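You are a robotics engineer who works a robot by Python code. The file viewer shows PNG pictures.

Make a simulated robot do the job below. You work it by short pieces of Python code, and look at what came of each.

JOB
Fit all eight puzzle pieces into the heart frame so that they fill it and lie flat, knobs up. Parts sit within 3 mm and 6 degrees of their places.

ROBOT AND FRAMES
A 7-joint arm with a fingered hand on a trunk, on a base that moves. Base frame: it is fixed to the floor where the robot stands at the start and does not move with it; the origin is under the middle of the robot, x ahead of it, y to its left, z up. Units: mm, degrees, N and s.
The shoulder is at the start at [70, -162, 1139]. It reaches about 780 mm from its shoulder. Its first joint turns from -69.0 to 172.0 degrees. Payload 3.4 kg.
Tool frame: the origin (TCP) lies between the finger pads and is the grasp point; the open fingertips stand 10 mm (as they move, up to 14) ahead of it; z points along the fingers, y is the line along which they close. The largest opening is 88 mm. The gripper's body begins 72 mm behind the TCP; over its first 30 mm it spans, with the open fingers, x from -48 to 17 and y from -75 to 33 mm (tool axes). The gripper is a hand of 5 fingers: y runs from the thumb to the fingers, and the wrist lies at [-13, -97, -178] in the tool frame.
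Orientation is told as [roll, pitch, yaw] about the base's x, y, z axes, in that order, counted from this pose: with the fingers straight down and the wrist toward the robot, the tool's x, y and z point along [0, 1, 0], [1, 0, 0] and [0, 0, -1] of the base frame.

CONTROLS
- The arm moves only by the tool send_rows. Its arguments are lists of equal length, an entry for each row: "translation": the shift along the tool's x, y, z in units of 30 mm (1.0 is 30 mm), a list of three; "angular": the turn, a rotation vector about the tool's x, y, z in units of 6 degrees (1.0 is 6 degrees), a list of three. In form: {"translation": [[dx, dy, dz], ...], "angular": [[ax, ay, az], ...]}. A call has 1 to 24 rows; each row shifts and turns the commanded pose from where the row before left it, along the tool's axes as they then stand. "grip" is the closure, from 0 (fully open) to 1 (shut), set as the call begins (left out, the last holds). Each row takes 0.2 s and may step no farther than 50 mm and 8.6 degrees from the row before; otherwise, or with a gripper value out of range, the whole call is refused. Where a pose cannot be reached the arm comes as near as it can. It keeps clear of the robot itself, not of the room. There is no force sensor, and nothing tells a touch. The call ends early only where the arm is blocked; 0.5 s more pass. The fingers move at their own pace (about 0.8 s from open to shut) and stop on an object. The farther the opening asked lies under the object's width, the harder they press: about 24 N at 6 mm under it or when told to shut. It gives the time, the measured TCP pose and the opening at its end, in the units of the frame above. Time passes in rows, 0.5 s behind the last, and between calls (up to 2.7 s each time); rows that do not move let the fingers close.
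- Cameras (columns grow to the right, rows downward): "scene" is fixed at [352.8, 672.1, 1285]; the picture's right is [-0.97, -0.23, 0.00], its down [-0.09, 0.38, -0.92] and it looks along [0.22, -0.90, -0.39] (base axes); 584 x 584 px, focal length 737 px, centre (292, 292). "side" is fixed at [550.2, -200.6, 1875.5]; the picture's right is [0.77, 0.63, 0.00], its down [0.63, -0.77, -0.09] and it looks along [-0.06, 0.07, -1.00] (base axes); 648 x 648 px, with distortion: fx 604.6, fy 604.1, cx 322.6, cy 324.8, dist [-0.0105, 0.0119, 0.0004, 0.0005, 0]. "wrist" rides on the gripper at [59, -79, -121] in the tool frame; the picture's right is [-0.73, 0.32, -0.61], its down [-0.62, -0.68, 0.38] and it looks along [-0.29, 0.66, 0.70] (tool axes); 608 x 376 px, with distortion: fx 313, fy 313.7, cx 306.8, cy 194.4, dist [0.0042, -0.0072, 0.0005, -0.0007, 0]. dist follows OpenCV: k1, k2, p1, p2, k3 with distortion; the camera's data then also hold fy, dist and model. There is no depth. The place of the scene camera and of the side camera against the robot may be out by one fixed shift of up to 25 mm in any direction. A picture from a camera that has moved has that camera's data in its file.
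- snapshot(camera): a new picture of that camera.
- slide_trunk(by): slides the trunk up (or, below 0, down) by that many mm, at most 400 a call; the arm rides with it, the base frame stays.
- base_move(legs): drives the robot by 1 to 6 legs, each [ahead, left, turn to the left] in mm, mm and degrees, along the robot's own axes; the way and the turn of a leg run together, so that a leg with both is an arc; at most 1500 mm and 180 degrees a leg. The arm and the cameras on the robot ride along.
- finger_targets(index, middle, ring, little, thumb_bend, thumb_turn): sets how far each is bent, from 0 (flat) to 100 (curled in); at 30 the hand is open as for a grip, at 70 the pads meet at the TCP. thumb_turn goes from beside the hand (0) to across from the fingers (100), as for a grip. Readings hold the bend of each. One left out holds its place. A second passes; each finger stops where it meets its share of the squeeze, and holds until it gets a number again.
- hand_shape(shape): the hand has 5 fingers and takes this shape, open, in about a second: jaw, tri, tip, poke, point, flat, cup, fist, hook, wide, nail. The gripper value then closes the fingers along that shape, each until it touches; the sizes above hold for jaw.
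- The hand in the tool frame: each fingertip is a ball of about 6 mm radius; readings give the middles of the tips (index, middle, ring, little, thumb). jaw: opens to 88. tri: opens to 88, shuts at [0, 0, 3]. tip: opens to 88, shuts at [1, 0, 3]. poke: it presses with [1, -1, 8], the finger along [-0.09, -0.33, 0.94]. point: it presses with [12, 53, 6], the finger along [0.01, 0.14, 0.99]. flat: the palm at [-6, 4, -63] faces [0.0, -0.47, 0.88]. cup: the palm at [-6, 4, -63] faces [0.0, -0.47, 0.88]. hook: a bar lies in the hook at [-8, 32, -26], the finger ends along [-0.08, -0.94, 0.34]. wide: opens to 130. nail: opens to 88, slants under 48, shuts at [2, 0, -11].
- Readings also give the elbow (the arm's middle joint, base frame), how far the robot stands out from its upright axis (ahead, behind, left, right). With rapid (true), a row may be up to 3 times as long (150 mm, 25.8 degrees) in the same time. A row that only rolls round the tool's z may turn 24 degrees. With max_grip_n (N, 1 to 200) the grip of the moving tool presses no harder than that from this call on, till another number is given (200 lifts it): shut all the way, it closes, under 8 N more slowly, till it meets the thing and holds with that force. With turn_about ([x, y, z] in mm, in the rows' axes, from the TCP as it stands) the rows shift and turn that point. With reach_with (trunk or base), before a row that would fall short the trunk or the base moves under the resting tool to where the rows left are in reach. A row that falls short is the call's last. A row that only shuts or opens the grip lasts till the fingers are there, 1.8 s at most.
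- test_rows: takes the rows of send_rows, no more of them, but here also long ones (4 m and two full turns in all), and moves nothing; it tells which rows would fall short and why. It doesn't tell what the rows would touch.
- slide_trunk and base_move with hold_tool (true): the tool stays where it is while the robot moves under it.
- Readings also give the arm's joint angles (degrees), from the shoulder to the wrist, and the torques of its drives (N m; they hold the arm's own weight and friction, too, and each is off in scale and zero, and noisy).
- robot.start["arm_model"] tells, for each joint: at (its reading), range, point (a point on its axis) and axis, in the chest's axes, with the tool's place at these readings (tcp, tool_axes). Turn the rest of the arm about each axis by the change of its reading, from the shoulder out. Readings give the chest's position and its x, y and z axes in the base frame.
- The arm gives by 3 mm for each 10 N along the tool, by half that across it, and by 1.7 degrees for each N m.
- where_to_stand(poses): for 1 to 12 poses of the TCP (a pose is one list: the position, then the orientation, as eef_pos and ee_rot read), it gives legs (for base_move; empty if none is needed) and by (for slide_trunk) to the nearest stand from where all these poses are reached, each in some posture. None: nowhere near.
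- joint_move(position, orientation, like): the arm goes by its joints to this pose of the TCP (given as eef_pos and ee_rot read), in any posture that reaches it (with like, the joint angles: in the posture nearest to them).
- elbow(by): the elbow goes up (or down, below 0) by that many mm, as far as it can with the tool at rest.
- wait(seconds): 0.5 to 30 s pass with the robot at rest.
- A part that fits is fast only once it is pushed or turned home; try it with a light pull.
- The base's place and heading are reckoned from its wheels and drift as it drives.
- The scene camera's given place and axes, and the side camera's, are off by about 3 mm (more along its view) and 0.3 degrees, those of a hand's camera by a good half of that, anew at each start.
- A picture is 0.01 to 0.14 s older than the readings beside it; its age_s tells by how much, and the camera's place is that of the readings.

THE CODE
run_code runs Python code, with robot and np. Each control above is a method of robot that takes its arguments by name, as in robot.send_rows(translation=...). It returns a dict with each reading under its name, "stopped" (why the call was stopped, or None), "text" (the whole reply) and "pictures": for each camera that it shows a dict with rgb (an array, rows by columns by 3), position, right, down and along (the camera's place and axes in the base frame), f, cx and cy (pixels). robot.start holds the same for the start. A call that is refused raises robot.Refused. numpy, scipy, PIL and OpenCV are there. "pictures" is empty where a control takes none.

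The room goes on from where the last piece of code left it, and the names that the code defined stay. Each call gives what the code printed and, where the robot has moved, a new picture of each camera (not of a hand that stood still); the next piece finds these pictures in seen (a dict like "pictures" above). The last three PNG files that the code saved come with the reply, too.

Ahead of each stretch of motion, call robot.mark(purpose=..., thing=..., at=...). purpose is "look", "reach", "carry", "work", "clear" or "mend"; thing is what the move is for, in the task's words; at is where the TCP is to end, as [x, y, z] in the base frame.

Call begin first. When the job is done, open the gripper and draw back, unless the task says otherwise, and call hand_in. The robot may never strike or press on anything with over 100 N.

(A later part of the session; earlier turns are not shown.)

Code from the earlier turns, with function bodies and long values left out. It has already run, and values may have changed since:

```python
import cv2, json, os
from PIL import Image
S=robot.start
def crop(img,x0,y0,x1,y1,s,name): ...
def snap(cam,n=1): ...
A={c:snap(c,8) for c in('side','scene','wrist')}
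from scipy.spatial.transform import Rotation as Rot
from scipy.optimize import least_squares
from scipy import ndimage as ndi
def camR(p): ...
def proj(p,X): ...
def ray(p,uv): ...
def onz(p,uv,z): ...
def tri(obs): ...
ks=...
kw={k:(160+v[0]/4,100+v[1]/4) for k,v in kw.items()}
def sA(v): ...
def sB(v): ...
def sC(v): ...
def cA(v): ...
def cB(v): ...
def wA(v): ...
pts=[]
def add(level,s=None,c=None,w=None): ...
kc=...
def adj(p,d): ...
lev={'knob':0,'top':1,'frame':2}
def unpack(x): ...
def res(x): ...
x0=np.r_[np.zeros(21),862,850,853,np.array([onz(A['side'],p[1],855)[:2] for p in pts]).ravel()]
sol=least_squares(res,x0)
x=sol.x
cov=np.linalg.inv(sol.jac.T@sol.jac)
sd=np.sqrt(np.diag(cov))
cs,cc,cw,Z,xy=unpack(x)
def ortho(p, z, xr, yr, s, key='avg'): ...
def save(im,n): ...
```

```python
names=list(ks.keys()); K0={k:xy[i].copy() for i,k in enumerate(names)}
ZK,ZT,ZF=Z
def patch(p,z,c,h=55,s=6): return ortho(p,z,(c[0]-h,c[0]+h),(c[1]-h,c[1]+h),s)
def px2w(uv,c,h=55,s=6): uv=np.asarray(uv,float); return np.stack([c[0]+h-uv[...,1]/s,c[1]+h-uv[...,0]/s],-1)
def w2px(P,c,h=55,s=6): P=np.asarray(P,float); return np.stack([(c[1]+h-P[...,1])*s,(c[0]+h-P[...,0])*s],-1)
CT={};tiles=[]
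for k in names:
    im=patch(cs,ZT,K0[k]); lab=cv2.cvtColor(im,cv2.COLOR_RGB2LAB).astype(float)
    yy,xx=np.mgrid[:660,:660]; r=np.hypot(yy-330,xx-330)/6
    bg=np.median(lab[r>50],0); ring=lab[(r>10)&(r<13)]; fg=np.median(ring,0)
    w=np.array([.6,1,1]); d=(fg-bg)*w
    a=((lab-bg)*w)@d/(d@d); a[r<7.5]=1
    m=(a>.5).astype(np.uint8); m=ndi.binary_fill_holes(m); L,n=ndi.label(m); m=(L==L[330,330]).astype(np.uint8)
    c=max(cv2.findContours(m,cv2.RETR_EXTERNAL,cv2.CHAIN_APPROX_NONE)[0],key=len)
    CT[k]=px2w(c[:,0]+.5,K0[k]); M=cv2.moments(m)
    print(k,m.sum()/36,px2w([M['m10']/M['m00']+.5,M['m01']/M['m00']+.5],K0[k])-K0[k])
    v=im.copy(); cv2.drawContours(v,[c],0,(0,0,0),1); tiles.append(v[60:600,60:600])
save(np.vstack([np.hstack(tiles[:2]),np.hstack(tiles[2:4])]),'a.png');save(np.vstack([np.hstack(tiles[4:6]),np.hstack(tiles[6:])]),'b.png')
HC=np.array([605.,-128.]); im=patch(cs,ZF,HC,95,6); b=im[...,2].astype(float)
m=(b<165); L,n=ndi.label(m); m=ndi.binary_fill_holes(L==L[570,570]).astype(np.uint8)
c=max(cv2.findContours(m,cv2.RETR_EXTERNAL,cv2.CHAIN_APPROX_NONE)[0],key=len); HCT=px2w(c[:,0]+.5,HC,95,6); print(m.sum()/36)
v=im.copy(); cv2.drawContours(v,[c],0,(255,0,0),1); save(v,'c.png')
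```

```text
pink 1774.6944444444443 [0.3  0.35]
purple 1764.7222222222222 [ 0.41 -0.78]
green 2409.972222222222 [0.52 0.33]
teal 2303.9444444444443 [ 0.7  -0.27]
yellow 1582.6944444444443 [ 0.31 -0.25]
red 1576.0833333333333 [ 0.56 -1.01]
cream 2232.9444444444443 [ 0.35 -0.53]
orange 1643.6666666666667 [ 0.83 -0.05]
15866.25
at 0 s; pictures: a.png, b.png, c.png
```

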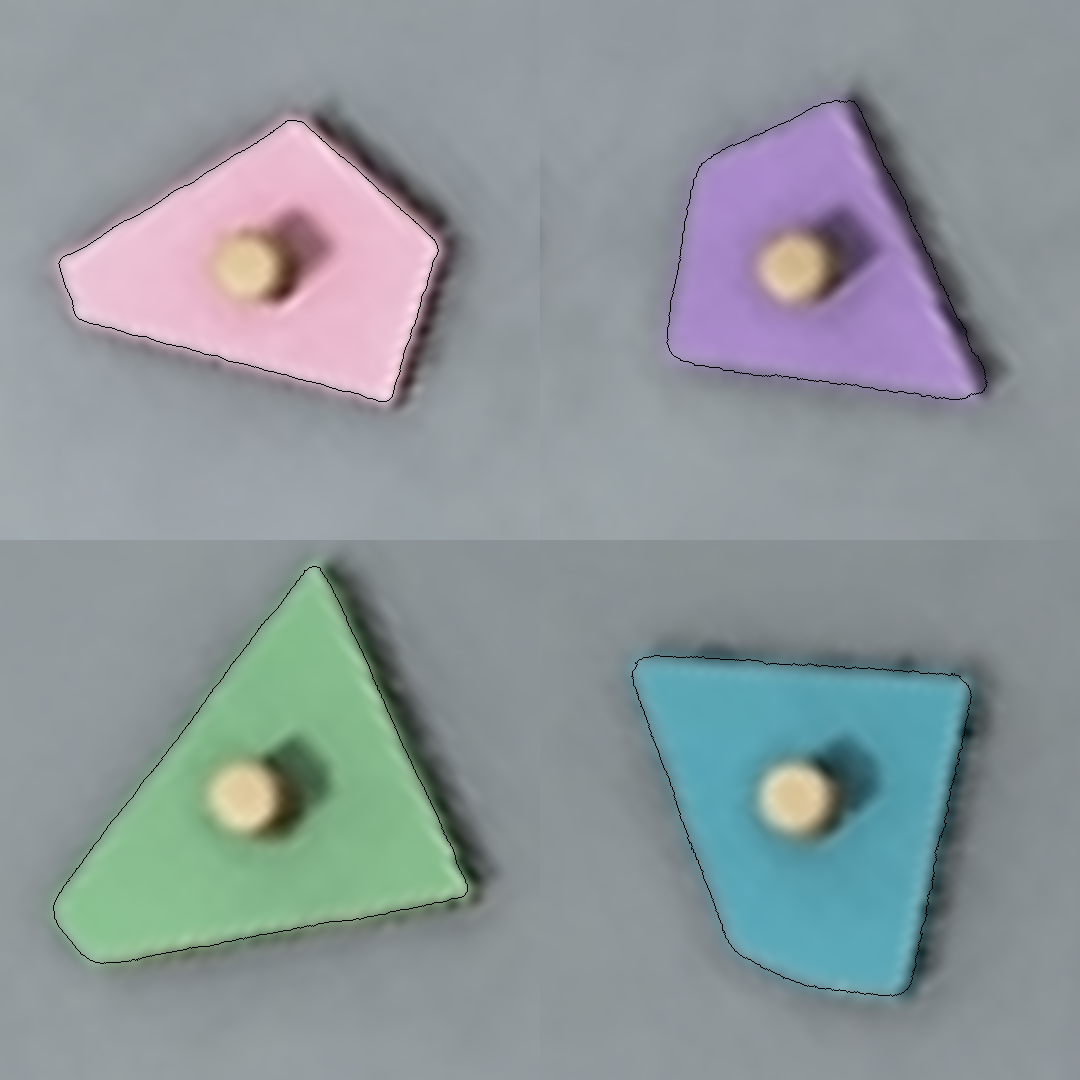

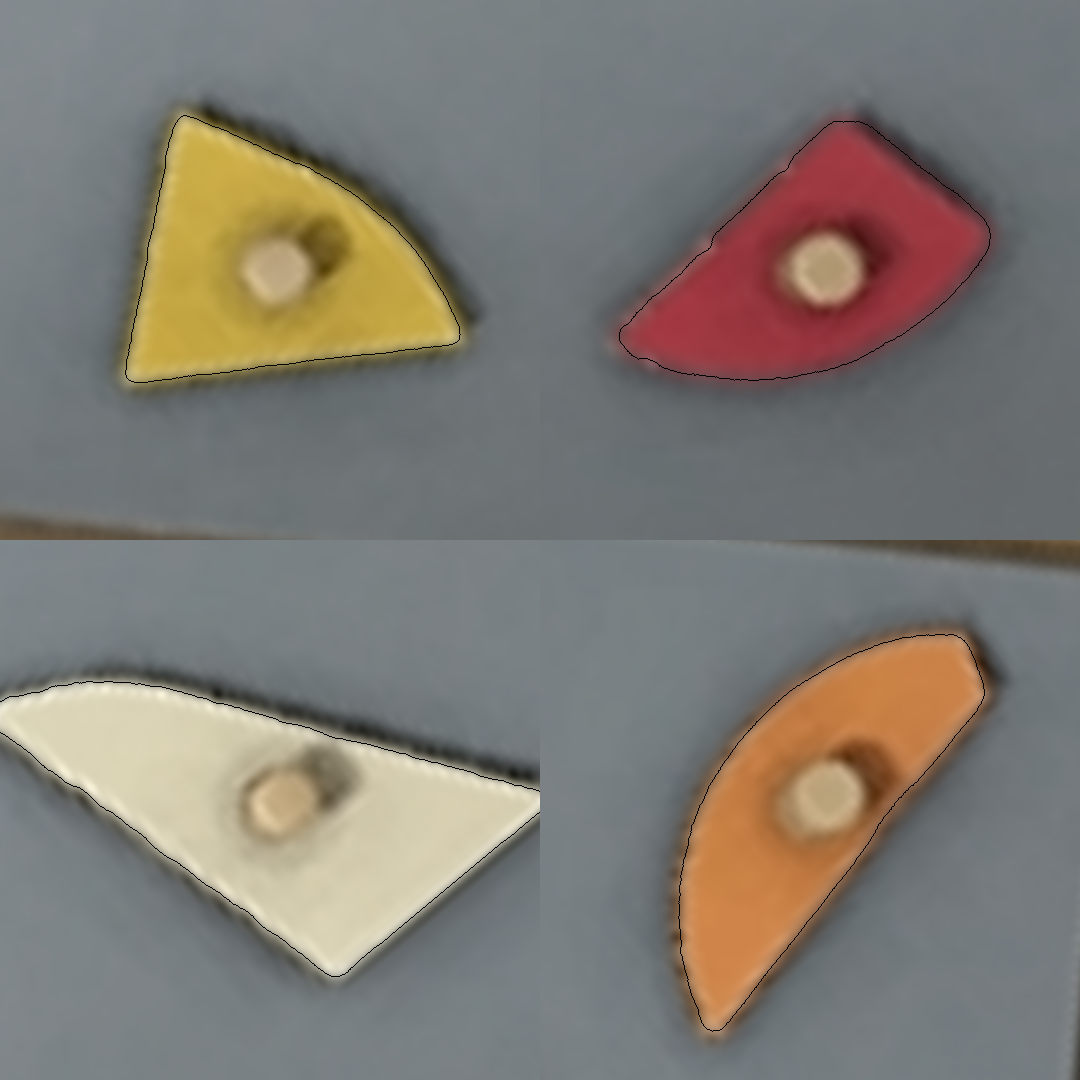

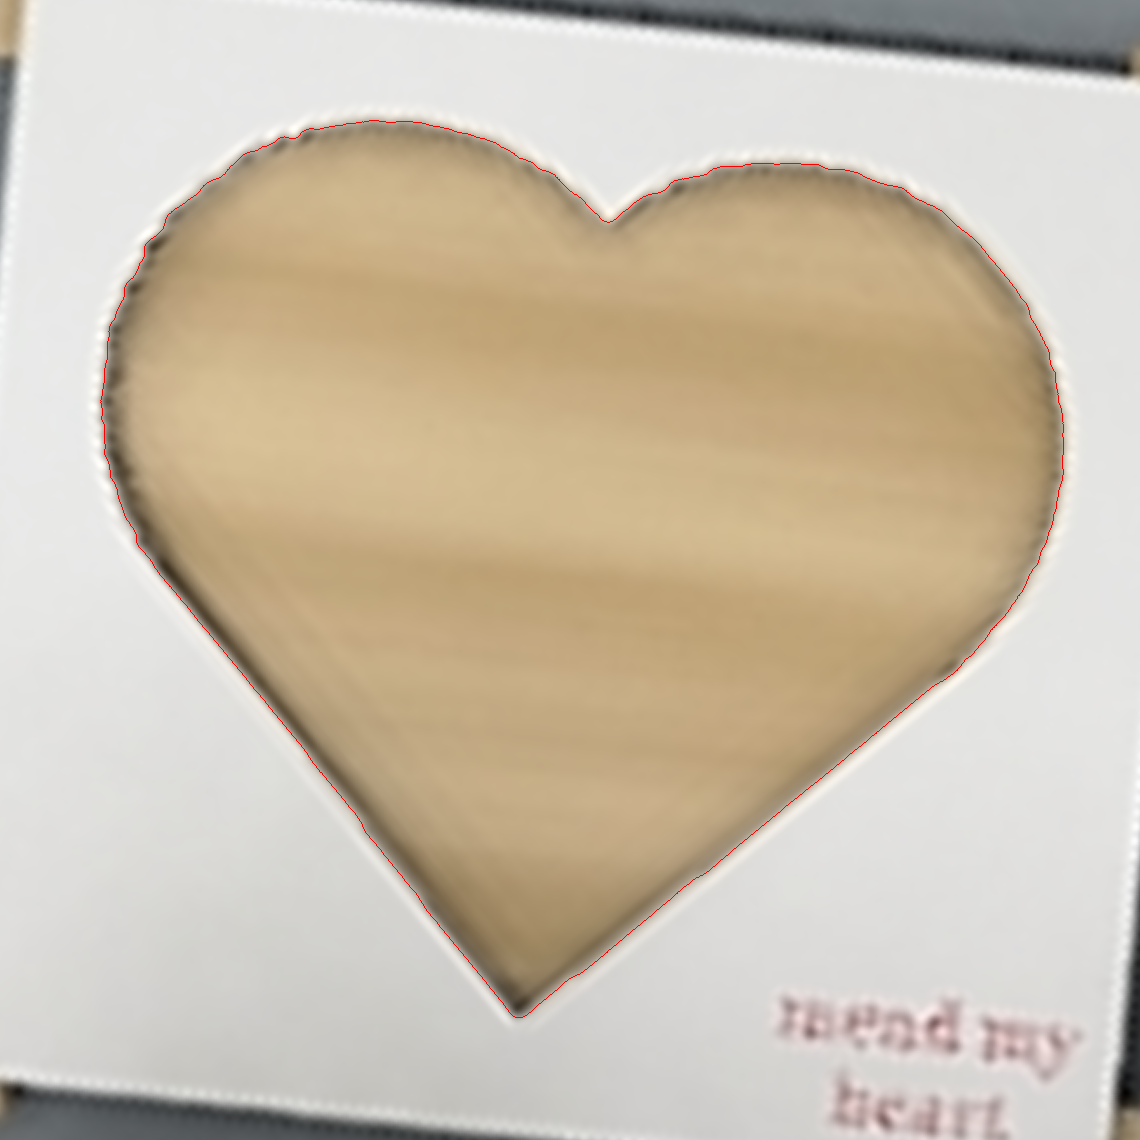

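```python
import time
from scipy.signal import fftconvolve
from scipy import fft as sfft
def R2(a): a=np.radians(a); return np.array([[np.cos(a),-np.sin(a)],[np.sin(a),np.cos(a)]])
def cen(P):
    M=cv2.moments(P.astype(np.float32)-P.mean(0).astype(np.float32)); return P.mean(0)+[M['m10']/M['m00'],M['m01']/M['m00']]
C0={k:cen(CT[k]) for k in names}; SH={k:(CT[k]-C0[k])[::4] for k in names}
N=192
def ras(P,n=N,ss=4):
    m=np.zeros((n*ss,n*ss),np.uint8); cv2.fillPoly(m,[np.round((P+n/2)*ss*8).astype(np.int32)],1,shift=3); return m.reshape(n,ss,n,ss).mean((1,3)).astype(np.float32)
angs=np.arange(0,360,2.)
FT={}
for k in names:
    L=[]
    for a in angs:
        m=ras(SH[k]@R2(a).T); b=m>.5
        di=ndi.distance_transform_edt(b); do=ndi.distance_transform_edt(~b)
        ker=np.where(b,-np.clip(di-1,0,3)*3,((do>0)&(do<=2.5))*1.).astype(np.float32)
        L.append(np.conj(sfft.rfft2(np.fft.ifftshift(ker))))
    FT[k]=np.array(L)
occ0=1-ras(HCT-HC)
def cands(occ,k,top=3):
    sc=sfft.irfft2(FT[k]*sfft.rfft2(occ),s=(N,N),workers=-1); sc[:,occ>.5]=-1e9; out=[]
    for i in range(top):
        a,y,x_=np.unravel_index(np.argmax(sc),sc.shape); out.append((sc[a,y,x_],angs[a],np.array([x_-N/2,y-N/2])))
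        idx=np.arange(a-6,a+7)%len(angs); sc[idx,max(0,y-8):y+9,max(0,x_-8):x_+9]=-1e9
    return out
t=time.time()
beam=[(0,{},occ0)]
for d in range(8):
    nb={}
    for s,pl,occ in beam:
        for k in names:
            if k in pl: continue
            for sc,a,p in cands(occ,k,3 if d<3 else 2):
                q=dict(pl); q[k]=(a,p); key=tuple(sorted((kk,int(v[0]//15),int(v[1][0]//8),int(v[1][1]//8)) for kk,v in q.items()))
                per=cv2.arcLength(SH[k].astype(np.float32),True)
                val=s+sc-per*1.0
                if key not in nb or nb[key][0]<val: nb[key]=(val,q,occ,k)
    bl=sorted(nb.values(),key=lambda v:-v[0])[:14]
    beam=[(v,q,np.clip(occ+ras(SH[k]@R2(q[k][0]).T+q[k][1]),0,1)) for v,q,occ,k in bl]
    print(d,[round(b[0]) for b in beam[:6]],round(time.time()-t))
COL={'pink':(240,170,200),'purple':(160,110,200),'green':(110,190,120),'teal':(70,160,180),'yellow':(210,180,60),'red':(170,50,60),'cream':(225,220,180),'orange':(220,130,60)}
def draw(pl,s=3,h=90):
    im=np.full((2*h*s,2*h*s,3),255,np.uint8); f=lambda P:np.round(w2px(P,[0,0],h,s)*8).astype(np.int32)
    cv2.fillPoly(im,[f(HCT-HC)],(0,0,0),cv2.LINE_AA,3)
    for k,(a,p) in pl.items(): cv2.fillPoly(im,[f(SH[k]@R2(a).T+p)],COL[k],cv2.LINE_AA,3)
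    return im
save(np.hstack([draw(b[1]) for b in beam[:2]]),'a.png'); print(beam[0][1])
```

```text
0 [32, 31, 30, 13, 11, 9] 2
1 [60, 45, 44, 44, 44, 43] 13
2 [106, 91, 91, 76, 74, 73] 23
3 [138, 131, 109, 109, 106, 106] 32
4 [143, 141, 141, 134, 134, 129] 39
5 [169, 162, 155, 151, 150, 148] 44
6 [215, 207, 197, 189, 183, 182] 48
7 [277, 237, 212, 207, 197, 171] 50
{'purple': (np.float64(192.0), array([-46.,  10.])), 'cream': (np.float64(234.0), array([-19., -39.])), 'red': (np.float64(190.0), array([54., 47.])), 'yellow': (np.float64(146.0), array([15., 57.])), 'teal': (np.float64(158.0), array([37., 13.])), 'pink': (np.float64(20.0), array([-11.,  17.])), 'orange': (np.float64(284.0), array([ 50., -47.])), 'green': (np.float64(144.0), array([ 18., -38.]))}
at 0 s; pictures: a.png
```

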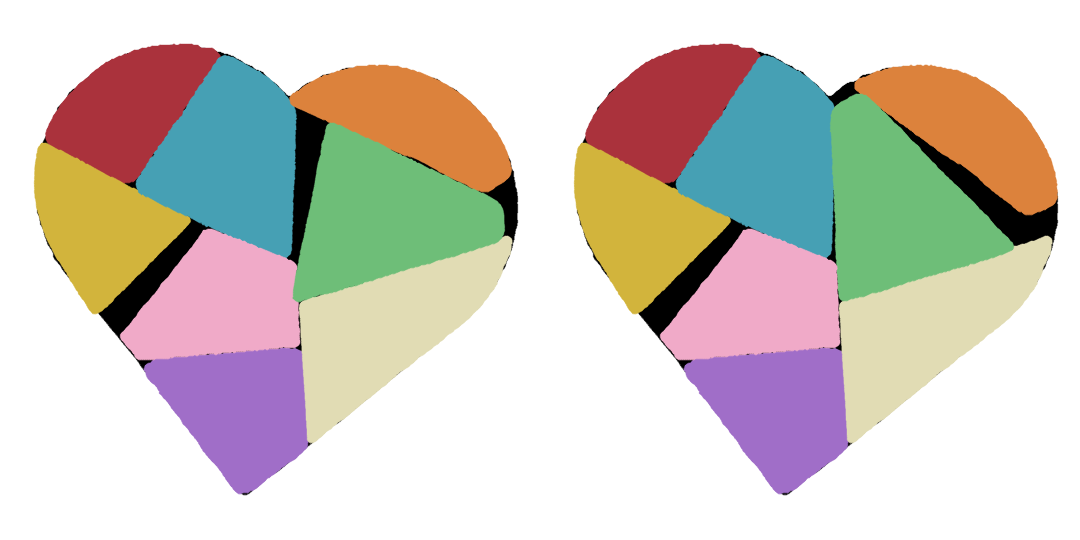

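```python
# continuous refinement of the rough layout first
pl=dict(beam[1][1]); 
def sdf_make(P,h=110,s=4):
    m=np.zeros((2*h*s,2*h*s),np.uint8); cv2.fillPoly(m,[np.round((P+h)*s*8).astype(np.int32)],1,shift=3)
    d=(ndi.distance_transform_edt(1-m)-ndi.distance_transform_edt(m))/s
    return lambda Q: ndi.map_coordinates(d,((Q+h)*s)[:,::-1].T,order=1,mode='nearest')
SD={k:sdf_make(SH[k]) for k in names}; HSD=sdf_make(HCT-HC)
def lay_res(v):
    v=v.reshape(-1,3); W={k:SH[k][::2]@R2(v[i,0]).T+v[i,1:] for i,k in enumerate(names)}; r=[]
    for i,k in enumerate(names):
        r.append(np.maximum(HSD(W[k])+2,0))
        for j,l in enumerate(names):
            if j!=i: r.append(.7*np.maximum(2-SD[l]((W[k]-v[j,1:])@R2(v[j,0])),0))
    return np.concatenate(r)
pl['orange']=(258.,np.array([40.,-58.])); pl['pink']=(12.,pl['pink'][1])
v0=np.array([[pl[k][0],*pl[k][1]] for k in names]).ravel()
s_=least_squares(lay_res,v0,diff_step=None,x_scale=1.,method='trf',jac='3-point',max_nfev=60); V=s_.x.reshape(-1,3)
pl={k:(V[i,0],V[i,1:]) for i,k in enumerate(names)}; print(pl); save(draw(pl,6),'a.png')
```

```text
{'pink': (np.float64(21.385738680495923), array([-9.45, 16.57])), 'purple': (np.float64(193.12944677088817), array([-44.77,   9.52])), 'green': (np.float64(263.00909731784316), array([ 25.01, -29.89])), 'teal': (np.float64(164.05570476697213), array([38.1, 13.5])), 'yellow': (np.float64(154.02278585172832), array([ 9.16, 53.29])), 'red': (np.float64(197.41264900358908), array([50.84, 50.02])), 'cream': (np.float64(234.83194902545532), array([-16.44, -40.12])), 'orange': (np.float64(264.0824967529493), array([ 43.55, -55.63]))}
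at 0 s; pictures: a.png
```

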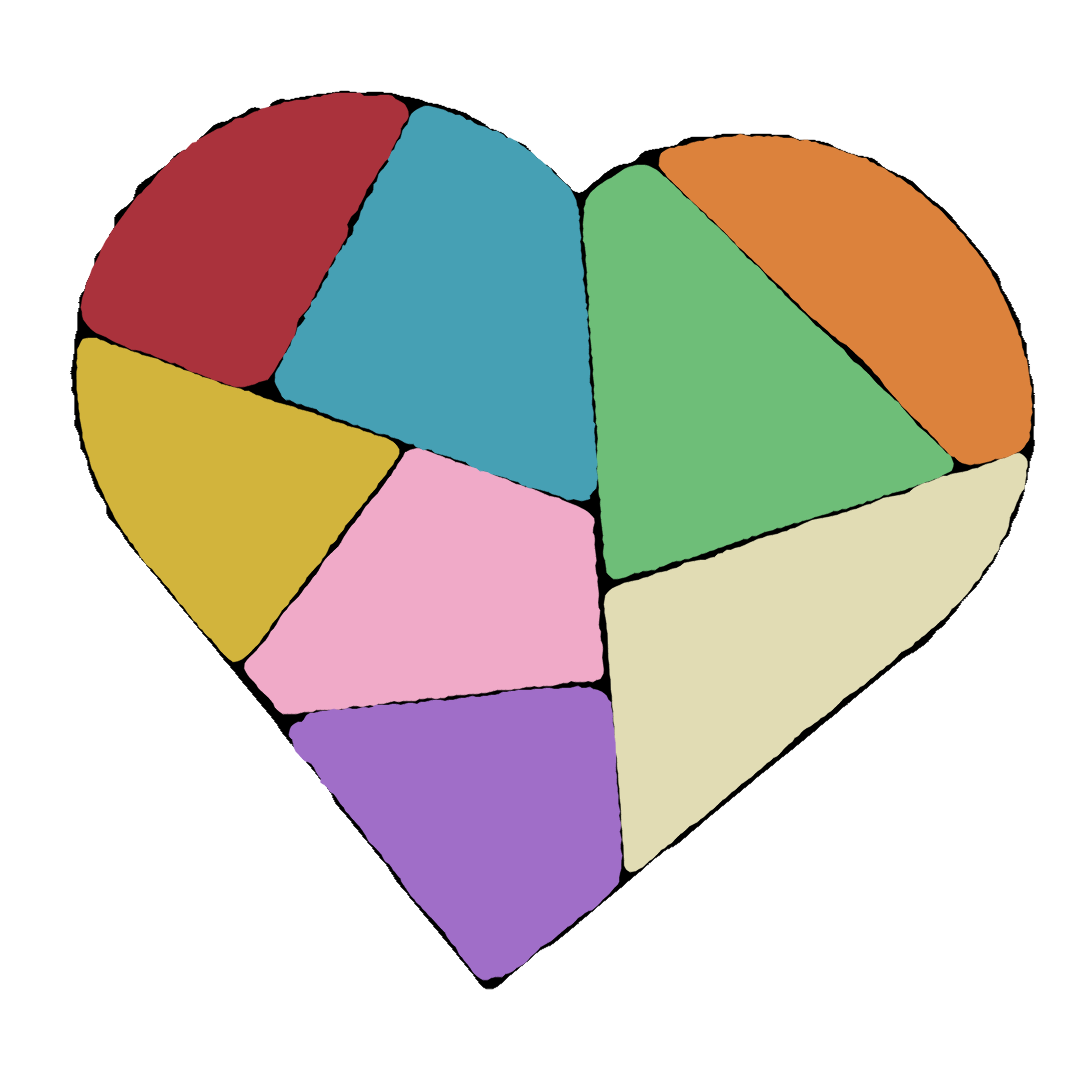

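```python
def clip_poly(P,n,d):
    # keep n.x<=d
    s=P@n-d; out=[]
    for i in range(len(P)):
        j=(i+1)%len(P)
        if s[i]<=0: out.append(P[i])
        if (s[i]<0)!=(s[j]<0) and s[i]!=s[j]: out.append(P[i]+(P[j]-P[i])*s[i]/(s[i]-s[j]))
    return np.array(out)
def lobe(a,sg,g,n=60):
    # convex: square + one half disc, inset by g
    q=a/2; r=q-g; t=np.linspace(0,np.pi,n)
    P=np.r_[np.c_[q+r*np.sin(t),-r*np.cos(t)],[[-r,r],[-r,-r]]]
    P=P@R2(45).T
    if sg<0: P=(P*[1,-1])[::-1]
    return P
def heart(a,n=60):
    q=a/2; t=np.linspace(0,np.pi,n)
    P=np.c_[q+q*np.sin(t),-q*np.cos(t)]@R2(45).T
    return np.r_[[[-a/np.sqrt(2),0]],(P*[1,-1])[::-1],P[1:]]
DEF={'red':(1,[(1,1),(2,1)]),'teal':(1,[(0,1),(1,1),(2,-1)]),'yellow':(1,[(1,-1),(3,1)]),'pink':(1,[(0,1),(1,-1),(3,-1),(4,1)]),'purple':(1,[(0,1),(4,-1)]),
 'cream':(-1,[(0,-1),(5,-1)]),'green':(-1,[(0,-1),(5,1),(6,-1)]),'orange':(-1,[(5,1),(6,1)])}
def pieces(m):
    a,gw,g=m[:3]; Ls=m[3:17].reshape(7,2); out={}
    for k,(sg,cuts) in DEF.items():
        P=lobe(a,sg,gw)
        for i,s in cuts:
            n=np.array([np.cos(np.radians(Ls[i,0])),np.sin(np.radians(Ls[i,0]))]); P=clip_poly(P,-s*n,-s*Ls[i,1]-g)
        out[k]=P
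    return out
def pcen(P):
    Q=np.roll(P,-1,0); c=P[:,0]*Q[:,1]-Q[:,0]*P[:,1]; return ((P+Q)*c[:,None]).sum(0)/(3*c.sum())
tip=xy[-2];notch=xy[-1]; H0=np.r_[(tip+notch)/2,np.degrees(np.arctan2(*(notch-tip)[::-1]))]; print(H0)
def toH(px): return (px2w(px,HC,90,6)-H0[:2])@R2(H0[2])
def line(p,q,pos):
    p,q,pos=toH(p),toH(q),toH(pos); t=(q-p)/np.linalg.norm(q-p); n=np.array([-t[1],t[0]])
    if n@(pos-p)<0:n=-n
    return [np.degrees(np.arctan2(n[1],n[0])),n@p]
m0=np.r_[94,.5,.5,line((580,195),(623,878),(300,400)),line((78,328),(597,508),(300,200)),line((416,100),(270,388),(200,200)),line((405,446),(237,667),(200,450)),line((285,719),(608,682),(450,600)),line((603,586),(1030,447),(800,300)),line((650,153),(962,468),(900,250))]
PC=pieces(m0)
pose0={k:np.r_[C0[k],H0[2]-pl[k][0]] for k in names}   # centroid x,y and the turn of the heart axes in the piece
def place(P,pose): return P@R2(pose[2]).T+pose[:2]
def samples(P,step=1.5,skip=2.5):
    Q=np.roll(P,-1,0); L=np.linalg.norm(Q-P,axis=1); ok=L>1e-6; P=P[ok];Q=Q[ok];L=L[ok]; T=(Q-P)/L[:,None]; cum=np.r_[0,np.cumsum(L)]
    corner=np.r_[cum[:-1][(T*np.roll(T,1,0)).sum(1)<.97]]; corner=np.r_[corner,corner+cum[-1],corner-cum[-1]]
    s=np.arange(0,cum[-1],step); s=s[np.abs(s[:,None]-corner).min(1)>skip]; i=np.searchsorted(cum,s,'right')-1
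    area=(P[:,0]*Q[:,1]-Q[:,0]*P[:,1]).sum(); sg=np.sign(area)
    return P[i]+T[i]*(s-cum[i])[:,None], sg*np.c_[T[i,1],-T[i,0]]
def pdist(P,X):
    Q=np.roll(P,-1,0); D=Q-P; L2=(D*D).sum(1); ok=L2>1e-10; P=P[ok];D=D[ok];L2=L2[ok]
    W=X[:,None]-P; t=np.clip((W*D).sum(2)/L2,0,1); E=W-t[...,None]*D; d=np.linalg.norm(E,axis=2); i=d.argmin(1); r=np.arange(len(X))
    sg=np.sign((P[:,0]*(P+D)[:,1]-(P+D)[:,0]*P[:,1]).sum())
    return d[r,i]*np.sign(sg*(W[r,i,0]*D[i,1]-W[r,i,1]*D[i,0])+1e-12)
def sampimg(p,uv):
    if 'spl' not in p: p['spl']=[ndi.spline_filter(p.get('avg',p['rgb'])[...,c].astype(float),3) for c in range(3)]
    return np.stack([ndi.map_coordinates(s,[uv[...,1]-.5,uv[...,0]-.5],order=3,prefilter=False,mode='nearest') for s in p['spl']],-1)
def edges3(p,X,Nn,rng=2.5,sig=2.):
    # X: 3D points, Nn: 3D outward normals. gives edge pixels, px per mm, strength, inside colour
    T=np.cross([0,0,1.],Nn); u=proj(p,X); tu=proj(p,X+T*.1)-u; tu/=np.linalg.norm(tu,axis=1)[:,None]; nu=np.c_[-tu[:,1],tu[:,0]]
    sc=((proj(p,X+Nn*.1)-u)*nu).sum(1)/.1; nu*=np.sign(sc)[:,None]; sc=np.abs(sc)
    o=np.arange(-rng-2,rng+2.01,.1); I=np.mean([sampimg(p,u[:,None]+o[None,:,None]*nu[:,None]+tu[:,None]*w) for w in(-.6,0,.6)],0)
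    G=np.linalg.norm(ndi.gaussian_filter1d(I,4,axis=1,order=1),axis=2)*10
    pk=(G>=np.roll(G,1,1))&(G>=np.roll(G,-1,1))&(np.abs(o)<=rng)
    Gw=G*np.exp(-.5*(o/sig)**2)*pk; j=Gw.argmax(1); j=np.clip(j,20,len(o)-21); r=np.arange(len(j))
    den=G[r,j-1]-2*G[r,j]+G[r,j+1]; dj=np.where(den<-1e-9,.5*(G[r,j-1]-G[r,j+1])/np.minimum(den,-1e-9),0)
    off=o[j]+.1*np.clip(dj,-1,1); h,w=p['rgb'].shape[:2]
    ok=pk[r,j]&(u[:,0]>5)&(u[:,0]<w-5)&(u[:,1]>5)&(u[:,1]<h-5)
    return u+off[:,None]*nu,sc,G[r,j]*ok,I[r,j-18],I[r,j+18]
def z3(P,z): return np.c_[P,np.full(len(P),z)]
def knob_mask(p,c,z,uv,pad=2):
    cyl=np.concatenate([z3(c+6.2*np.c_[np.cos(np.arange(0,6.3,.3)),np.sin(np.arange(0,6.3,.3))],zz) for zz in(z,z+12)])
    hull=cv2.convexHull(proj(p,cyl).astype(np.float32)); return np.array([cv2.pointPolygonTest(hull,(float(a),float(b)),True)<-pad for a,b in uv])
for c_,k_ in((cs,'side'),(cc,'scene'),(cw,'wrist')): c_.pop('spl',None)
def observe(m,poses,H):
    PC=pieces(m); obs=[]
    for k in names:
        P=place(PC[k]-pcen(PC[k]),poses[k]); X,Nn=samples(P)
        for ci,p in enumerate((cs,cc,cw)):
            if ci==2 and k in('yellow','red','orange'): continue
            uv,sc,g,ci_,co_=edges3(p,z3(X,ZT),z3(Nn,0),2,1.5); ok=(g>8)&knob_mask(p,poses[k][:2],ZT,uv)
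            obs.append((k,ci,uv[ok],sc[ok]))
    X,Nn=samples(place(heart(m[0]),H))
    for ci,p in enumerate((cs,cc)):
        uv,sc,g,_,_=edges3(p,z3(X,ZF),z3(Nn,0),2,1.5); ok=g>8; obs.append(('H',ci,uv[ok],sc[ok]))
    return obs
def unp2(v): return v[:17],{k:v[17+3*i:20+3*i] for i,k in enumerate(names)},v[41:44]
def res2(v,obs,split=False):
    m,poses,H=unp2(v); PC=pieces(m); r=[]
    for k,ci,uv,sc in obs:
        P=place(heart(m[0]),H) if k=='H' else place(PC[k]-pcen(PC[k]),poses[k])
        r.append(pdist(P,onz((cs,cc,cw)[ci],uv,ZF if k=='H' else ZT)[:,:2])*(1 if split else sc/.25*(1,.5,.5)[ci]))
    return r if split else np.concatenate(r)
v=np.r_[m0,np.concatenate([pose0[k] for k in names]),H0]
for it in range(2):
    obs=observe(*unp2(v)); s_=least_squares(res2,v,args=(obs,),loss='soft_l1',max_nfev=12); v=s_.x
MOD,POSE,HP=unp2(v.copy()); print(MOD,POSE,HP)
for o,r in zip(obs,res2(v,obs,True)): print(o[0],o[1],len(r),r.mean().round(2),r.std().round(2))
```

```text
[ 596.61 -126.72   -6.54]
[ 94.13   0.52   0.54  99.34 -11.13 -14.24  16.31  67.7   55.29  58.16  31.53  12.14 -17.06  23.77  -2.32 -38.32  65.17] {'pink': array([575.31, 127.13, -27.09]), 'purple': array([ 572.01,   47.52, -199.54]), 'green': array([ 684.65,  147.85, -269.1 ]), 'teal': array([ 679.38,   30.55, -169.47]), 'yellow': array([ 521.49, -294.07, -159.07]), 'red': array([ 527.74, -412.27, -203.52]), 'cream': array([ 630.17, -363.77, -240.29]), 'orange': array([ 683.31, -456.88, -270.23])} [ 596.25 -126.62   -6.23]
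pink 0 98 -0.1 0.15
pink 1 91 0.04 0.17
pink 2 98 0.02 0.13
purple 0 99 -0.16 0.21
purple 1 87 0.36 0.44
purple 2 99 0.03 0.3
green 0 130 -0.17 0.19
green 1 123 0.19 0.17
green 2 130 0.14 0.17
teal 0 116 -0.11 0.14
teal 1 106 0.43 0.56
teal 2 114 0.35 0.38
yellow 0 104 -0.04 0.14
yellow 1 90 0.38 0.55
red 0 97 0.02 0.29
red 1 82 0.19 1.17
cream 0 139 -0.0 0.13
cream 1 117 0.43 0.76
cream 2 123 0.14 0.86
orange 0 110 -0.01 0.18
orange 1 90 0.64 0.96
H 0 316 0.09 0.28
H 1 316 -0.3 0.24
at 0 s; pictures: none, as the robot has not moved
```

```python
PC=pieces(MOD); LOC={k:PC[k]-pcen(PC[k]) for k in names}; CH={k:pcen(PC[k]) for k in names}
GOAL={k:np.r_[place(CH[k][None],HP)[0],HP[2]] for k in names}
wrap=lambda a:(a+180)%360-180
for k in names: print(k,POSE[k],GOAL[k],wrap(GOAL[k][2]-POSE[k][2]))
print('edge',onz(cs,np.array([[485,165.],[300,344],[168,472],[10,628]]),830))
print('edge scene',onz(cc,np.array([[210,583.],[300,420],[395,275]]),830))
AM=S['arm_model']; q0=np.array(AM['at']); JR=np.array(AM['range']); JP=np.array(AM['point']); JA=np.array(AM['axis']); JA/=np.linalg.norm(JA,axis=1)[:,None]
T0R=np.array(AM['tool_axes']).T; T0P=np.array(AM['tcp'])
def rv(a,t):
    K=np.array([[0,-a[2],a[1]],[a[2],0,-a[0]],[-a[1],a[0],0]]); return np.eye(3)+np.sin(t)*K+(1-np.cos(t))*K@K
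def fk(q):
    R=np.eye(3);t=np.zeros(3);ax=[];pt=[]
    for i in range(7):
        ax.append(R@JA[i]);pt.append(R@JP[i]+t); Ri=rv(JA[i],np.radians(q[i]-q0[i])); t=t+R@(JP[i]-Ri@JP[i]); R=R@Ri
    return R@T0P+t,R@T0R,np.array(ax),np.array(pt)
RD=np.array([[0,1,0],[1,0,0],[0,0,-1.]]).T
def Rtool(rpy): return Rot.from_euler('xyz',rpy,degrees=True).as_matrix()@RD
def ik(p,R,q,it=60,mar=4):
    q=np.array(q,float); lo,hi=JR[:,0]+mar,JR[:,1]-mar; mid=JR.mean(1); half=(JR[:,1]-JR[:,0])/2
    for n in range(it):
        P,Rq,ax,pt=fk(q); e=np.r_[(p-P)/300,Rot.from_matrix(R@Rq.T).as_rotvec()]
        J=np.r_[np.cross(ax,P-pt).T/300,ax.T]; free=np.ones(7)
        for _ in range(2):
            Jf=J*free; Ji=Jf.T@np.linalg.inv(Jf@Jf.T+2e-4*np.eye(6)); d=Ji@e
            if n<it-15: d+=(np.eye(7)-Ji@Jf)@(-((q-mid)/half)**5*.3*free)
            bad=((q<=lo)&(d<0))|((q>=hi)&(d>0))
            if not bad.any(): break
            free[bad]=0
        d*=min(1,.35/np.abs(d).max()); q=np.clip(q+np.degrees(d),lo,hi)
    P,Rq,ax,pt=fk(q); return q,np.linalg.norm(p-P)+3*np.degrees(np.linalg.norm(Rot.from_matrix(R@Rq.T).as_rotvec())),pt
print(fk(q0)[3]); print(np.linalg.norm(JP[3]-JP[1]),np.linalg.norm(JP[5]-JP[3]))
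def yawrange(p,step=10):
    q,e,pt=ik(p,Rtool([0,0,50]),q0,90)
    if e>1.5: return None
    out=[]
    for s in(-1,1):
        y=50;qq=q
        while abs(y)<260:
            q2,e,pt=ik(p,Rtool([0,0,y+s*step]),qq,30)
            if e>1.5:break
            y+=s*step;qq=q2
        out.append(y)
    return out
t=time.time()
for dz in(-290,-200,-100):
    print('dz',dz)
    for dx in(380,440,500,560):
        print(dx,[yawrange(np.array([dx,dy,dz])) for dy in(250,100,-50,-200,-350)])
print(time.time()-t)
```

```text
pink [575.31 127.13 -27.09] [ 594.96 -110.77   -6.23] 20.85698876188212
purple [ 572.01   47.52 -199.54] [ 559.64 -118.05   -6.23] -166.6920596663416
green [ 684.65  147.85 -269.1 ] [ 630.11 -157.31   -6.23] -97.1350702485422
teal [ 679.38   30.55 -169.47] [ 643.31 -114.4    -6.23] 163.23375207172376
yellow [ 521.49 -294.07 -159.07] [615.23 -74.28  -6.23] 152.84022084608745
red [ 527.74 -412.27 -203.52] [656.72 -78.74  -6.23] -162.71416924300843
cream [ 630.17 -363.77 -240.29] [ 588.19 -167.55   -6.23] -125.94117359351492
orange [ 683.31 -456.88 -270.23] [ 648.44 -183.86   -6.23] -96.00338411384132
edge [[ 522.72  260.75  830.  ]
 [ 473.26 -189.4   830.  ]
 [ 439.53 -498.17  830.  ]
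 [ 403.35 -858.52  830.  ]]
edge scene [[ 514.75  240.73  830.  ]
 [ 496.86   -9.72  830.  ]
 [ 440.32 -470.37  830.  ]]
[[  69.2  -94.4    0.1]
 [  69.2 -160.9    0.2]
 [ 142.7 -171.3   55.7]
 [ 319.6 -167.7  183.3]
 [ 335.3  -81.1  176.4]
 [ 319.6   89.3  129. ]
 [ 352.7   89.3   85.1]]
310.2773114489682 262.6737329844764
dz -290
380 [[20, 140], [-30, 190], [-30, 250], [10, 190], [-40, 120]]
440 [[10, 120], [-40, 160], [-70, 170], [-50, 150], [-60, 110]]
500 [[20, 90], [-40, 130], [-80, 140], [-90, 130], [-90, 90]]
560 [[40, 50], [-40, 100], [-70, 110], [-90, 100], [-100, 70]]
dz -200
380 [[20, 140], [-40, 170], [50, 200], [30, 150], [-130, 90]]
440 [[10, 120], [-50, 150], [-90, 150], [-50, 130], [-40, 90]]
500 [[10, 100], [-40, 130], [-80, 130], [-70, 120], [-60, 80]]
560 [[30, 60], [-40, 110], [-70, 110], [-70, 100], [-80, 70]]
dz -100
380 [[10, 140], [-50, 150], [30, 150], [20, 120], [-90, 90]]
440 [[10, 120], [-50, 140], [-80, 130], [-50, 110], [-20, 70]]
500 [[10, 90], [-40, 120], [-70, 120], [-60, 100], [-50, 70]]
560 [[30, 60], [-40, 100], [-60, 100], [-60, 90], [-60, 60]]
43.86847424507141
at 0 s; pictures: none, as the robot has not moved
```

```python
DR={k:wrap(GOAL[k][2]-POSE[k][2]) for k in names}
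def yawrange2(p,step=8):
    q,e,pt=ik(p,Rtool([0,0,24]),[60,50,-50,80,60,-40,60],60)
    if e>1.5: return (0,0)
    out=[]
    for s in(-1,1):
        y=24;qq=q
        while abs(y)<170:
            q2,e,pt=ik(p,Rtool([0,0,y+s*step]),qq,19,mar=6)
            if e>2:break
            y+=s*step;qq=q2
        out.append(y)
    return out
t=time.time()
for b in [(130,0,0),(130,-50,0),(160,-30,0),(130,-30,60)]:
    o=np.array([b[0],b[1],1139+b[2]]); s=[]
    for k in names:
        r1=yawrange2(np.r_[POSE[k][:2],850]-o); r2=yawrange2(np.r_[GOAL[k][:2],855]-o)
        lo=max(r1[0],r2[0]-DR[k]); hi=min(r1[1],r2[1]-DR[k]); s.append((k,int(lo),int(hi)))
    print(b,s,round(time.time()-t))
```

```text
(130, 0, 0) [('pink', -24, 131), ('purple', 110, 160), ('green', 25, 96), ('teal', -56, -35), ('yellow', -32, -8), ('red', 90, 96), ('cream', 77, 88), ('orange', 24, 40)] 10
(130, -50, 0) [('pink', -8, 131), ('purple', 110, 152), ('green', 25, 88), ('teal', -48, -35), ('yellow', -24, -8), ('red', 90, 112), ('cream', 53, 96), ('orange', 24, 56)] 20
(160, -30, 0) [('pink', -8, 147), ('purple', 150, 168), ('green', 25, 104), ('teal', -56, -19), ('yellow', 8, 7), ('red', 90, 104), ('cream', 93, 104), ('orange', 32, 64)] 30
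(130, -30, 60) [('pink', -8, 139), ('purple', 134, 160), ('green', 17, 80), ('teal', -48, -35), ('yellow', -32, -8), ('red', 90, 112), ('cream', 61, 96), ('orange', 16, 40)] 40
at 0 s; pictures: none, as the robot has not moved
```

```python
def show(r):
    print({k:r.get(k) for k in('stopped','time','eef_pos','ee_rot','width','joint angles','elbow','chest position','robot x, y, heading')}); print(r.get('fingertips'),r.get('bend'))
robot.mark(purpose='reach',thing='purple puzzle piece',at=[548,51,1089])
r=robot.base_move(legs=[[130,-50,0]]); show(r)
r=robot.hand_shape(shape='tip'); show(r); LAST=r
```

```text
{'stopped': None, 'time': 1.7, 'eef_pos': [551.5, 49.2, 1090.3], 'ee_rot': [0.1, 0.1, 0.1], 'width': 87.5, 'joint angles': [127.0, 6.5, -99.7, 109.7, 86.7, -80.8, 103.5], 'elbow': [455.8, -218.5, 1320.0], 'chest position': [133.3, -53.1, 1139.1], 'robot x, y, heading': [134.1, -47.0, 0.1]}
[[4.4, 49.0, 1.6], [-9.1, 50.0, 3.2], [-22.6, 49.4, 0.0], [-36.4, 47.3, -15.6], [0.6, -50.1, 1.3]] [30.0, 30.0, 30.0, 30.0, 30.0, 97.0]
{'stopped': None, 'time': 2.6, 'eef_pos': [551.2, 50.3, 1090.2], 'ee_rot': [0.1, 0.0, 0.1], 'width': 85.9, 'joint angles': [127.0, 6.5, -99.7, 109.7, 86.7, -80.8, 103.5], 'elbow': [456.1, -216.4, 1324.3], 'chest position': [133.3, -51.6, 1139.1], 'robot x, y, heading': [134.3, -47.0, 0.1]}
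[[-0.2, 48.2, 1.4], [-7.2, -3.0, -34.6], [-20.1, -5.3, -42.8], [-30.9, -8.0, -47.6], [0.6, -50.1, 1.3]] [31.0, 90.0, 92.0, 92.0, 33.0, 97.0]
at 3 s; pictures: scene, wrist, side
```

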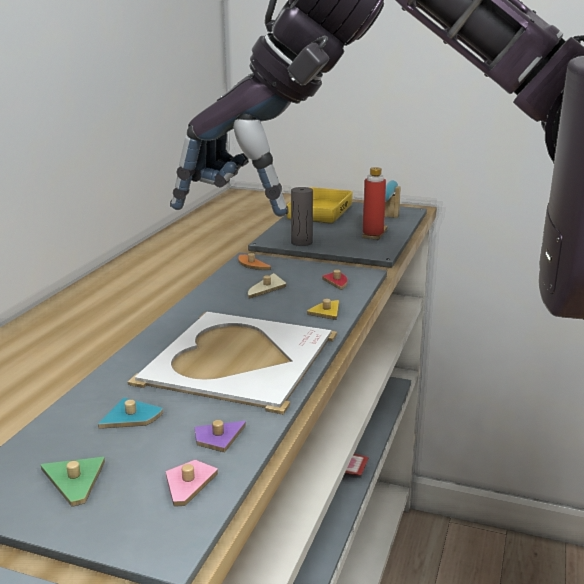

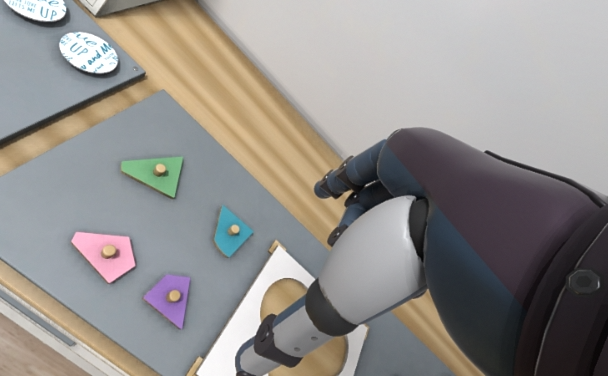

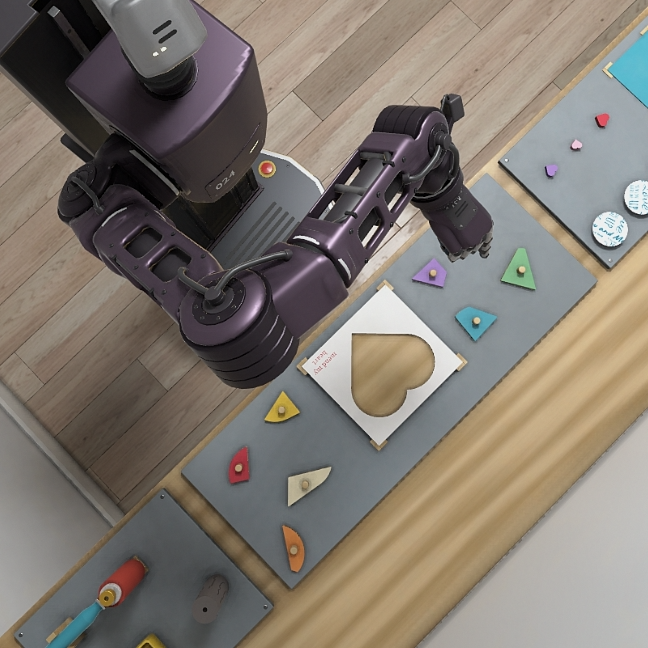

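```python
# frame outline
FC=np.array([xy[-6],xy[-5],xy[-4],xy[-3]]); 
for it in range(2):
    X,Nn=samples(FC,3,18); O=[]
    for p in(cs,cc):
        uv,sc,g,ci_,_=edges3(p,z3(X,ZF),z3(Nn,0),2,1.5); ok=(g>10)&(ci_.min(1)>170); O.append((onz(p,uv[ok],ZF)[:,:2],sc[ok]))
    def rect(w): return place(np.array([[w[0],w[2]],[w[1],w[2]],[w[1],w[3]],[w[0],w[3]]]),np.r_[HP[:2],HP[2]+w[4]])
    s_=least_squares(lambda w:np.concatenate([pdist(rect(w),Q)*sc*4 for Q,sc in O]),[-85,100,100,-100,0],loss='soft_l1'); FW=s_.x; FC=rect(FW)
print(FW)
CUR={k:POSE[k].copy() for k in names}; CURZ={k:ZT for k in names}
def iscol(k,c):
    c=np.atleast_2d(c).astype(float); ch=c/np.maximum(c.sum(1,keepdims=True),1)
    if k=='white': return (c.min(1)>140)&(np.abs(ch-1/3).max(1)<.025)
    ref=np.array(COL[k],float); ref/=ref.sum(); d=ref-1/3; t=((ch-1/3)@d)/(d@d); e=np.linalg.norm(ch-1/3-t[:,None]*d,axis=1)
    return (t>.5)&(t<1.9)&(e<.014+.22*np.linalg.norm(d))&(c.max(1)>(150 if k in('pink','cream') else 70))
def moved(p,d,about=None):
    q={k:v for k,v in p.items()}; R=Rot.from_rotvec(np.radians(d[3:6])).as_matrix(); a=p['position'] if about is None else about
    q['position']=a+R@(p['position']-a)+d[:3]
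    for k in('right','down','along'): q[k]=R@p[k]
    return q
def world_items(skip=()):
    it=[(k,place(LOC[k],CUR[k]),CURZ[k],1) for k in names if k not in skip]
    return it+[('white',FC,ZF,1),('white',place(heart(MOD[0]),HP),ZF,-1)]
def get_obs(p,items,rng,sig,step=1.5):
    obs=[]
    for k,P,z,sg in items:
        X,Nn=samples(P,step); X3=z3(X,z); fr=((X3-p['position'])@p['along'])>40; u=proj(p,X3); h,w=p['rgb'].shape[:2]
        fr&=(u[:,0]>5)&(u[:,0]<w-5)&(u[:,1]>5)&(u[:,1]<h-5)
        if fr.sum()<3: continue
        uv,sc,g,ci_,co_=edges3(p,X3[fr],z3(Nn[fr]*sg,0),rng,sig); ok=(g>7)&iscol(k,ci_)
        if k=='white': ok&=(ci_.sum(1)-co_.sum(1))>45
        else: ok&=knob_mask(p,pcen(P),z,uv)
        if ok.sum()>2: obs.append((k,P,z,uv[ok],sc[ok]))
    return obs
def locate(p,items,d0=np.zeros(6),about=None,rngs=(8,4,2,1.5),rsig=.3,verbose=True):
    sampimg(p,np.zeros((1,2))); d=np.array(d0,float)
    for rng in rngs:
        obs=get_obs(moved(p,d,about),items,rng,rng*.8)
        f=lambda d:[pdist(P,onz(moved(p,d,about),uv,z)[:,:2])*sc for k,P,z,uv,sc in obs]
        s_=least_squares(lambda d:np.r_[np.concatenate(f(d))/.6,(d[3:5]-d0[3:5])/rsig,(d[5]-d0[5])/1.,(d[:3]-d0[:3])/10],d,loss='soft_l1' if rng>3 else 'cauchy'); d=s_.x
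    if verbose: print('cam',d,[(o[0],len(r),round(float(np.median(r)),2),round(float(np.median(np.abs(r))),2)) for o,r in zip(obs,f(d))])
    return d,moved(p,d,about),obs
def overlay(p,items,s=2,obs=None,box=None,extra=()):
    im=cv2.resize(p['rgb'],None,fx=s,fy=s,interpolation=cv2.INTER_CUBIC)
    for P3 in [z3(P,z) for k,P,z,sg in items]+list(extra):
        P3=np.concatenate([np.linspace(a,b,6) for a,b in zip(P3,np.roll(P3,-1,0))]); 
        if ((P3-p['position'])@p['along']).min()<30: continue
        u=proj(p,P3)
        if np.abs(u).max()<1200: cv2.polylines(im,[np.round((u*s-.5)*8).astype(np.int32)],True,(0,255,0),1,cv2.LINE_AA,3)
    for o in obs or []:
        for u in o[3]: cv2.circle(im,tuple(np.round((u*s-.5)*8).astype(int)),8,(255,0,0),-1,cv2.LINE_AA,3)
    return im if box is None else im[box[1]*s:box[3]*s,box[0]*s:box[2]*s]
W=snap('wrist',6); d,Wc,obs=locate(W,world_items(),about=np.array(LAST['eef_pos'])); save(overlay(Wc,world_items(),2,obs),'a.png'); W1=W
# motion helpers
CMD=[np.array(LAST['eef_pos']),Rtool(LAST['ee_rot'])]
def rows_from(poses,start):
    p,R=start; T=[];Aa=[]
    for p2,R2_ in poses:
        T.append((R.T@(p2-p)/30).tolist()); Aa.append((np.degrees(Rot.from_matrix(R.T@R2_).as_rotvec())/6).tolist()); p,R=p2,R2_
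    return T,Aa
def sm(t): t=np.clip(t,0,1); return t*t*(3-2*t)
def ease(t,a=.2):
    t=np.clip(t,0,1); v=1/(1-a); return np.where(t<a,v*t*t/(2*a),np.where(t>1-a,1-v*(1-t)**2/(2*a),v*(t-a/2)))
def yawof(R): return Rot.from_matrix(R@RD.T).as_euler('xyz',degrees=True)[2]
p0=CMD[0]; p1=np.r_[POSE['purple'][:2],ZT+10+28]; n=20
path=[(p0+(p1-p0)*ease(i/n),Rtool([0,0,.1+124.9*ease(i/n)])) for i in range(1,n+1)]
T,Aa=rows_from(path,CMD); print(robot.test_rows(translation=T,angular=Aa)['text'])
```

```text
[ -86.    100.19  100.12 -100.23    0.12]
cam [-0.58 -1.51  1.29 -0.1   0.06  0.09] [('pink', 98, -0.06, 0.1), ('purple', 99, -0.02, 0.06), ('green', 130, 0.05, 0.07), ('teal', 116, 0.08, 0.09), ('white', 223, 0.03, 0.08), ('white', 117, -0.05, 0.1)]
every row is in reach
fingertips at the last pose, as now bent (base frame): [[543.0, 87.0, 875.0], [578.0, 49.0, 912.0], [591.0, 55.0, 920.0], [601.0, 59.0, 924.0], [599.0, 6.0, 876.0]]
at 3 s; pictures: scene, wrist, side, a.png
```

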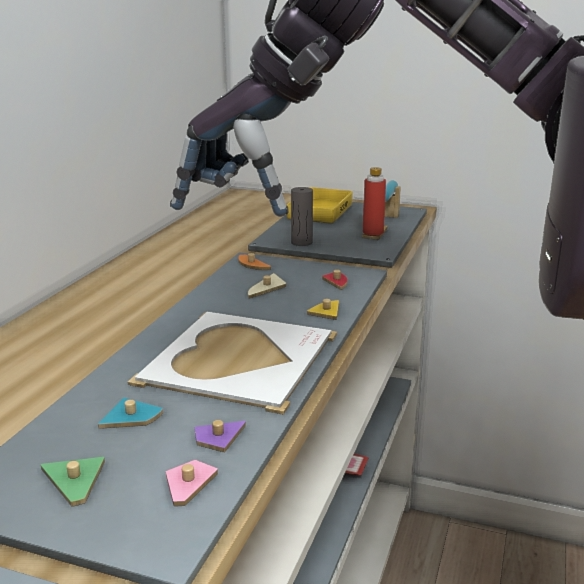

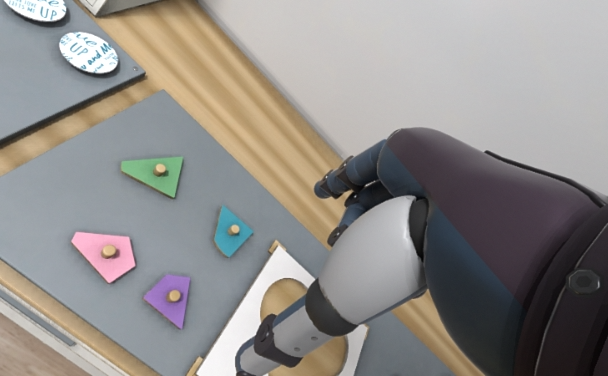

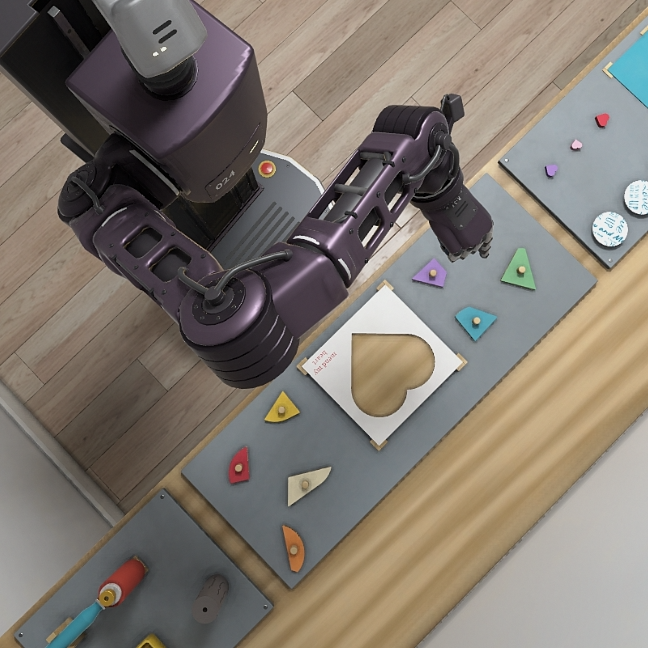

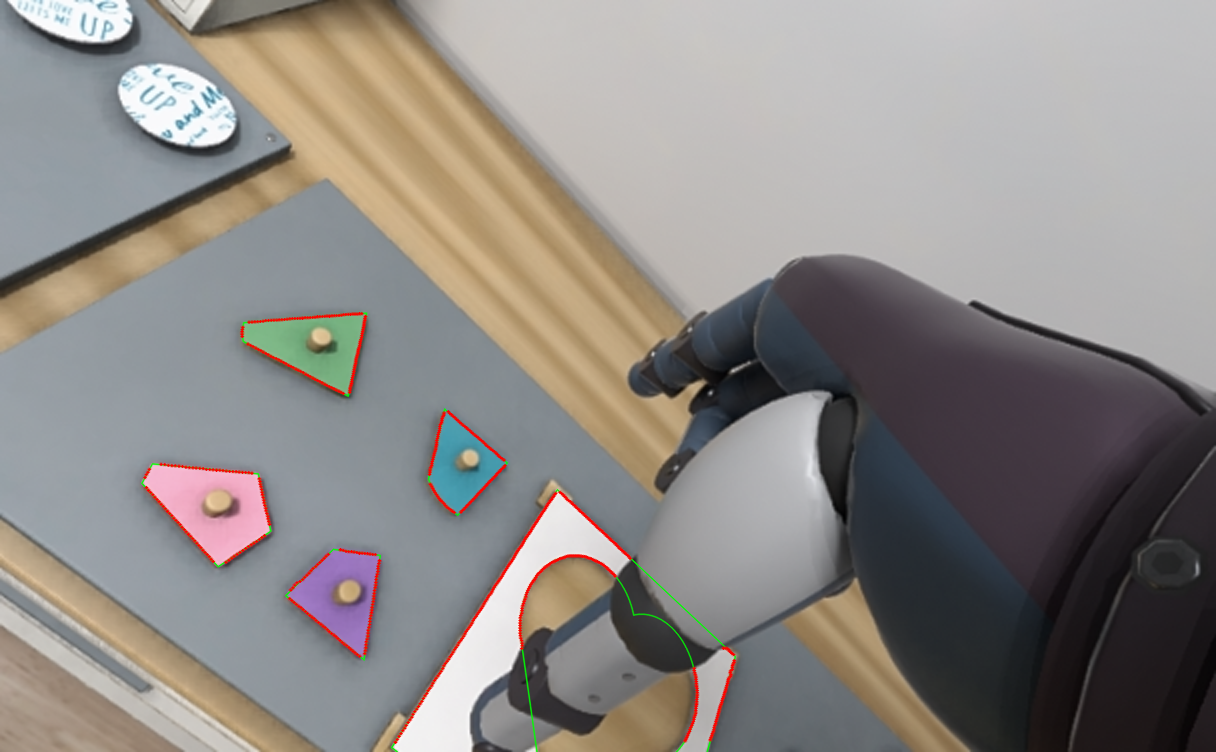

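```python
LOG=[]
def go(poses,**kw):
    global LAST
    T,Aa=rows_from(poses,CMD); r=robot.send_rows(translation=T,angular=Aa,**kw); LAST=r
    CMD[0],CMD[1]=np.array(poses[-1][0]),poses[-1][1]; show(r)
    print('cmd',CMD[0],Rot.from_matrix(CMD[1]@RD.T).as_euler('xyz',degrees=True),'err',np.array(r['eef_pos'])-CMD[0])
    if r['stopped']: print(r['text'])
    LOG.append((CMD[0].copy(),CMD[1].copy(),{k:v for k,v in r.items() if k!='pictures'})); return r
robot.mark(purpose='reach',thing='purple puzzle piece',at=[572,47.5,850])
r=go(path,grip=.66)
W=snap('wrist',6); d,Wc,obs=locate(W,world_items(),about=np.array(LAST['eef_pos']),rngs=(12,6,3,2)); save(overlay(Wc,world_items(),2,obs),'a.png'); W2=W
```

```text
{'stopped': None, 'time': 7.6, 'eef_pos': [571.4, 46.3, 875.5], 'ee_rot': [0.2, -0.4, 125.2], 'width': 27.8, 'joint angles': [83.5, 12.2, -96.8, 77.9, 120.7, -64.0, -69.6], 'elbow': [507.9, -248.7, 1100.1], 'chest position': [134.1, -51.4, 1135.5], 'robot x, y, heading': [134.2, -47.0, 0.1]}
[[-0.1, 21.1, 2.9], [-6.9, -3.1, -39.8], [-21.0, -6.4, -45.8], [-30.6, -6.5, -51.3], [-0.2, -20.9, 3.1]] [56.0, 93.0, 95.0, 96.0, 58.0, 100.0]
cmd [572.01  47.52 877.17] [  0.   0. 125.] err [-0.61 -1.22 -1.67]
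cam [ 1.83 -2.91  0.44  0.27 -0.1  -0.02] [('pink', 20, -0.05, 0.12), ('purple', 86, -0.23, 0.27), ('green', 60, 0.21, 0.22), ('white', 63, 0.0, 0.11)]
at 8 s; pictures: scene, wrist, side, a.png
```

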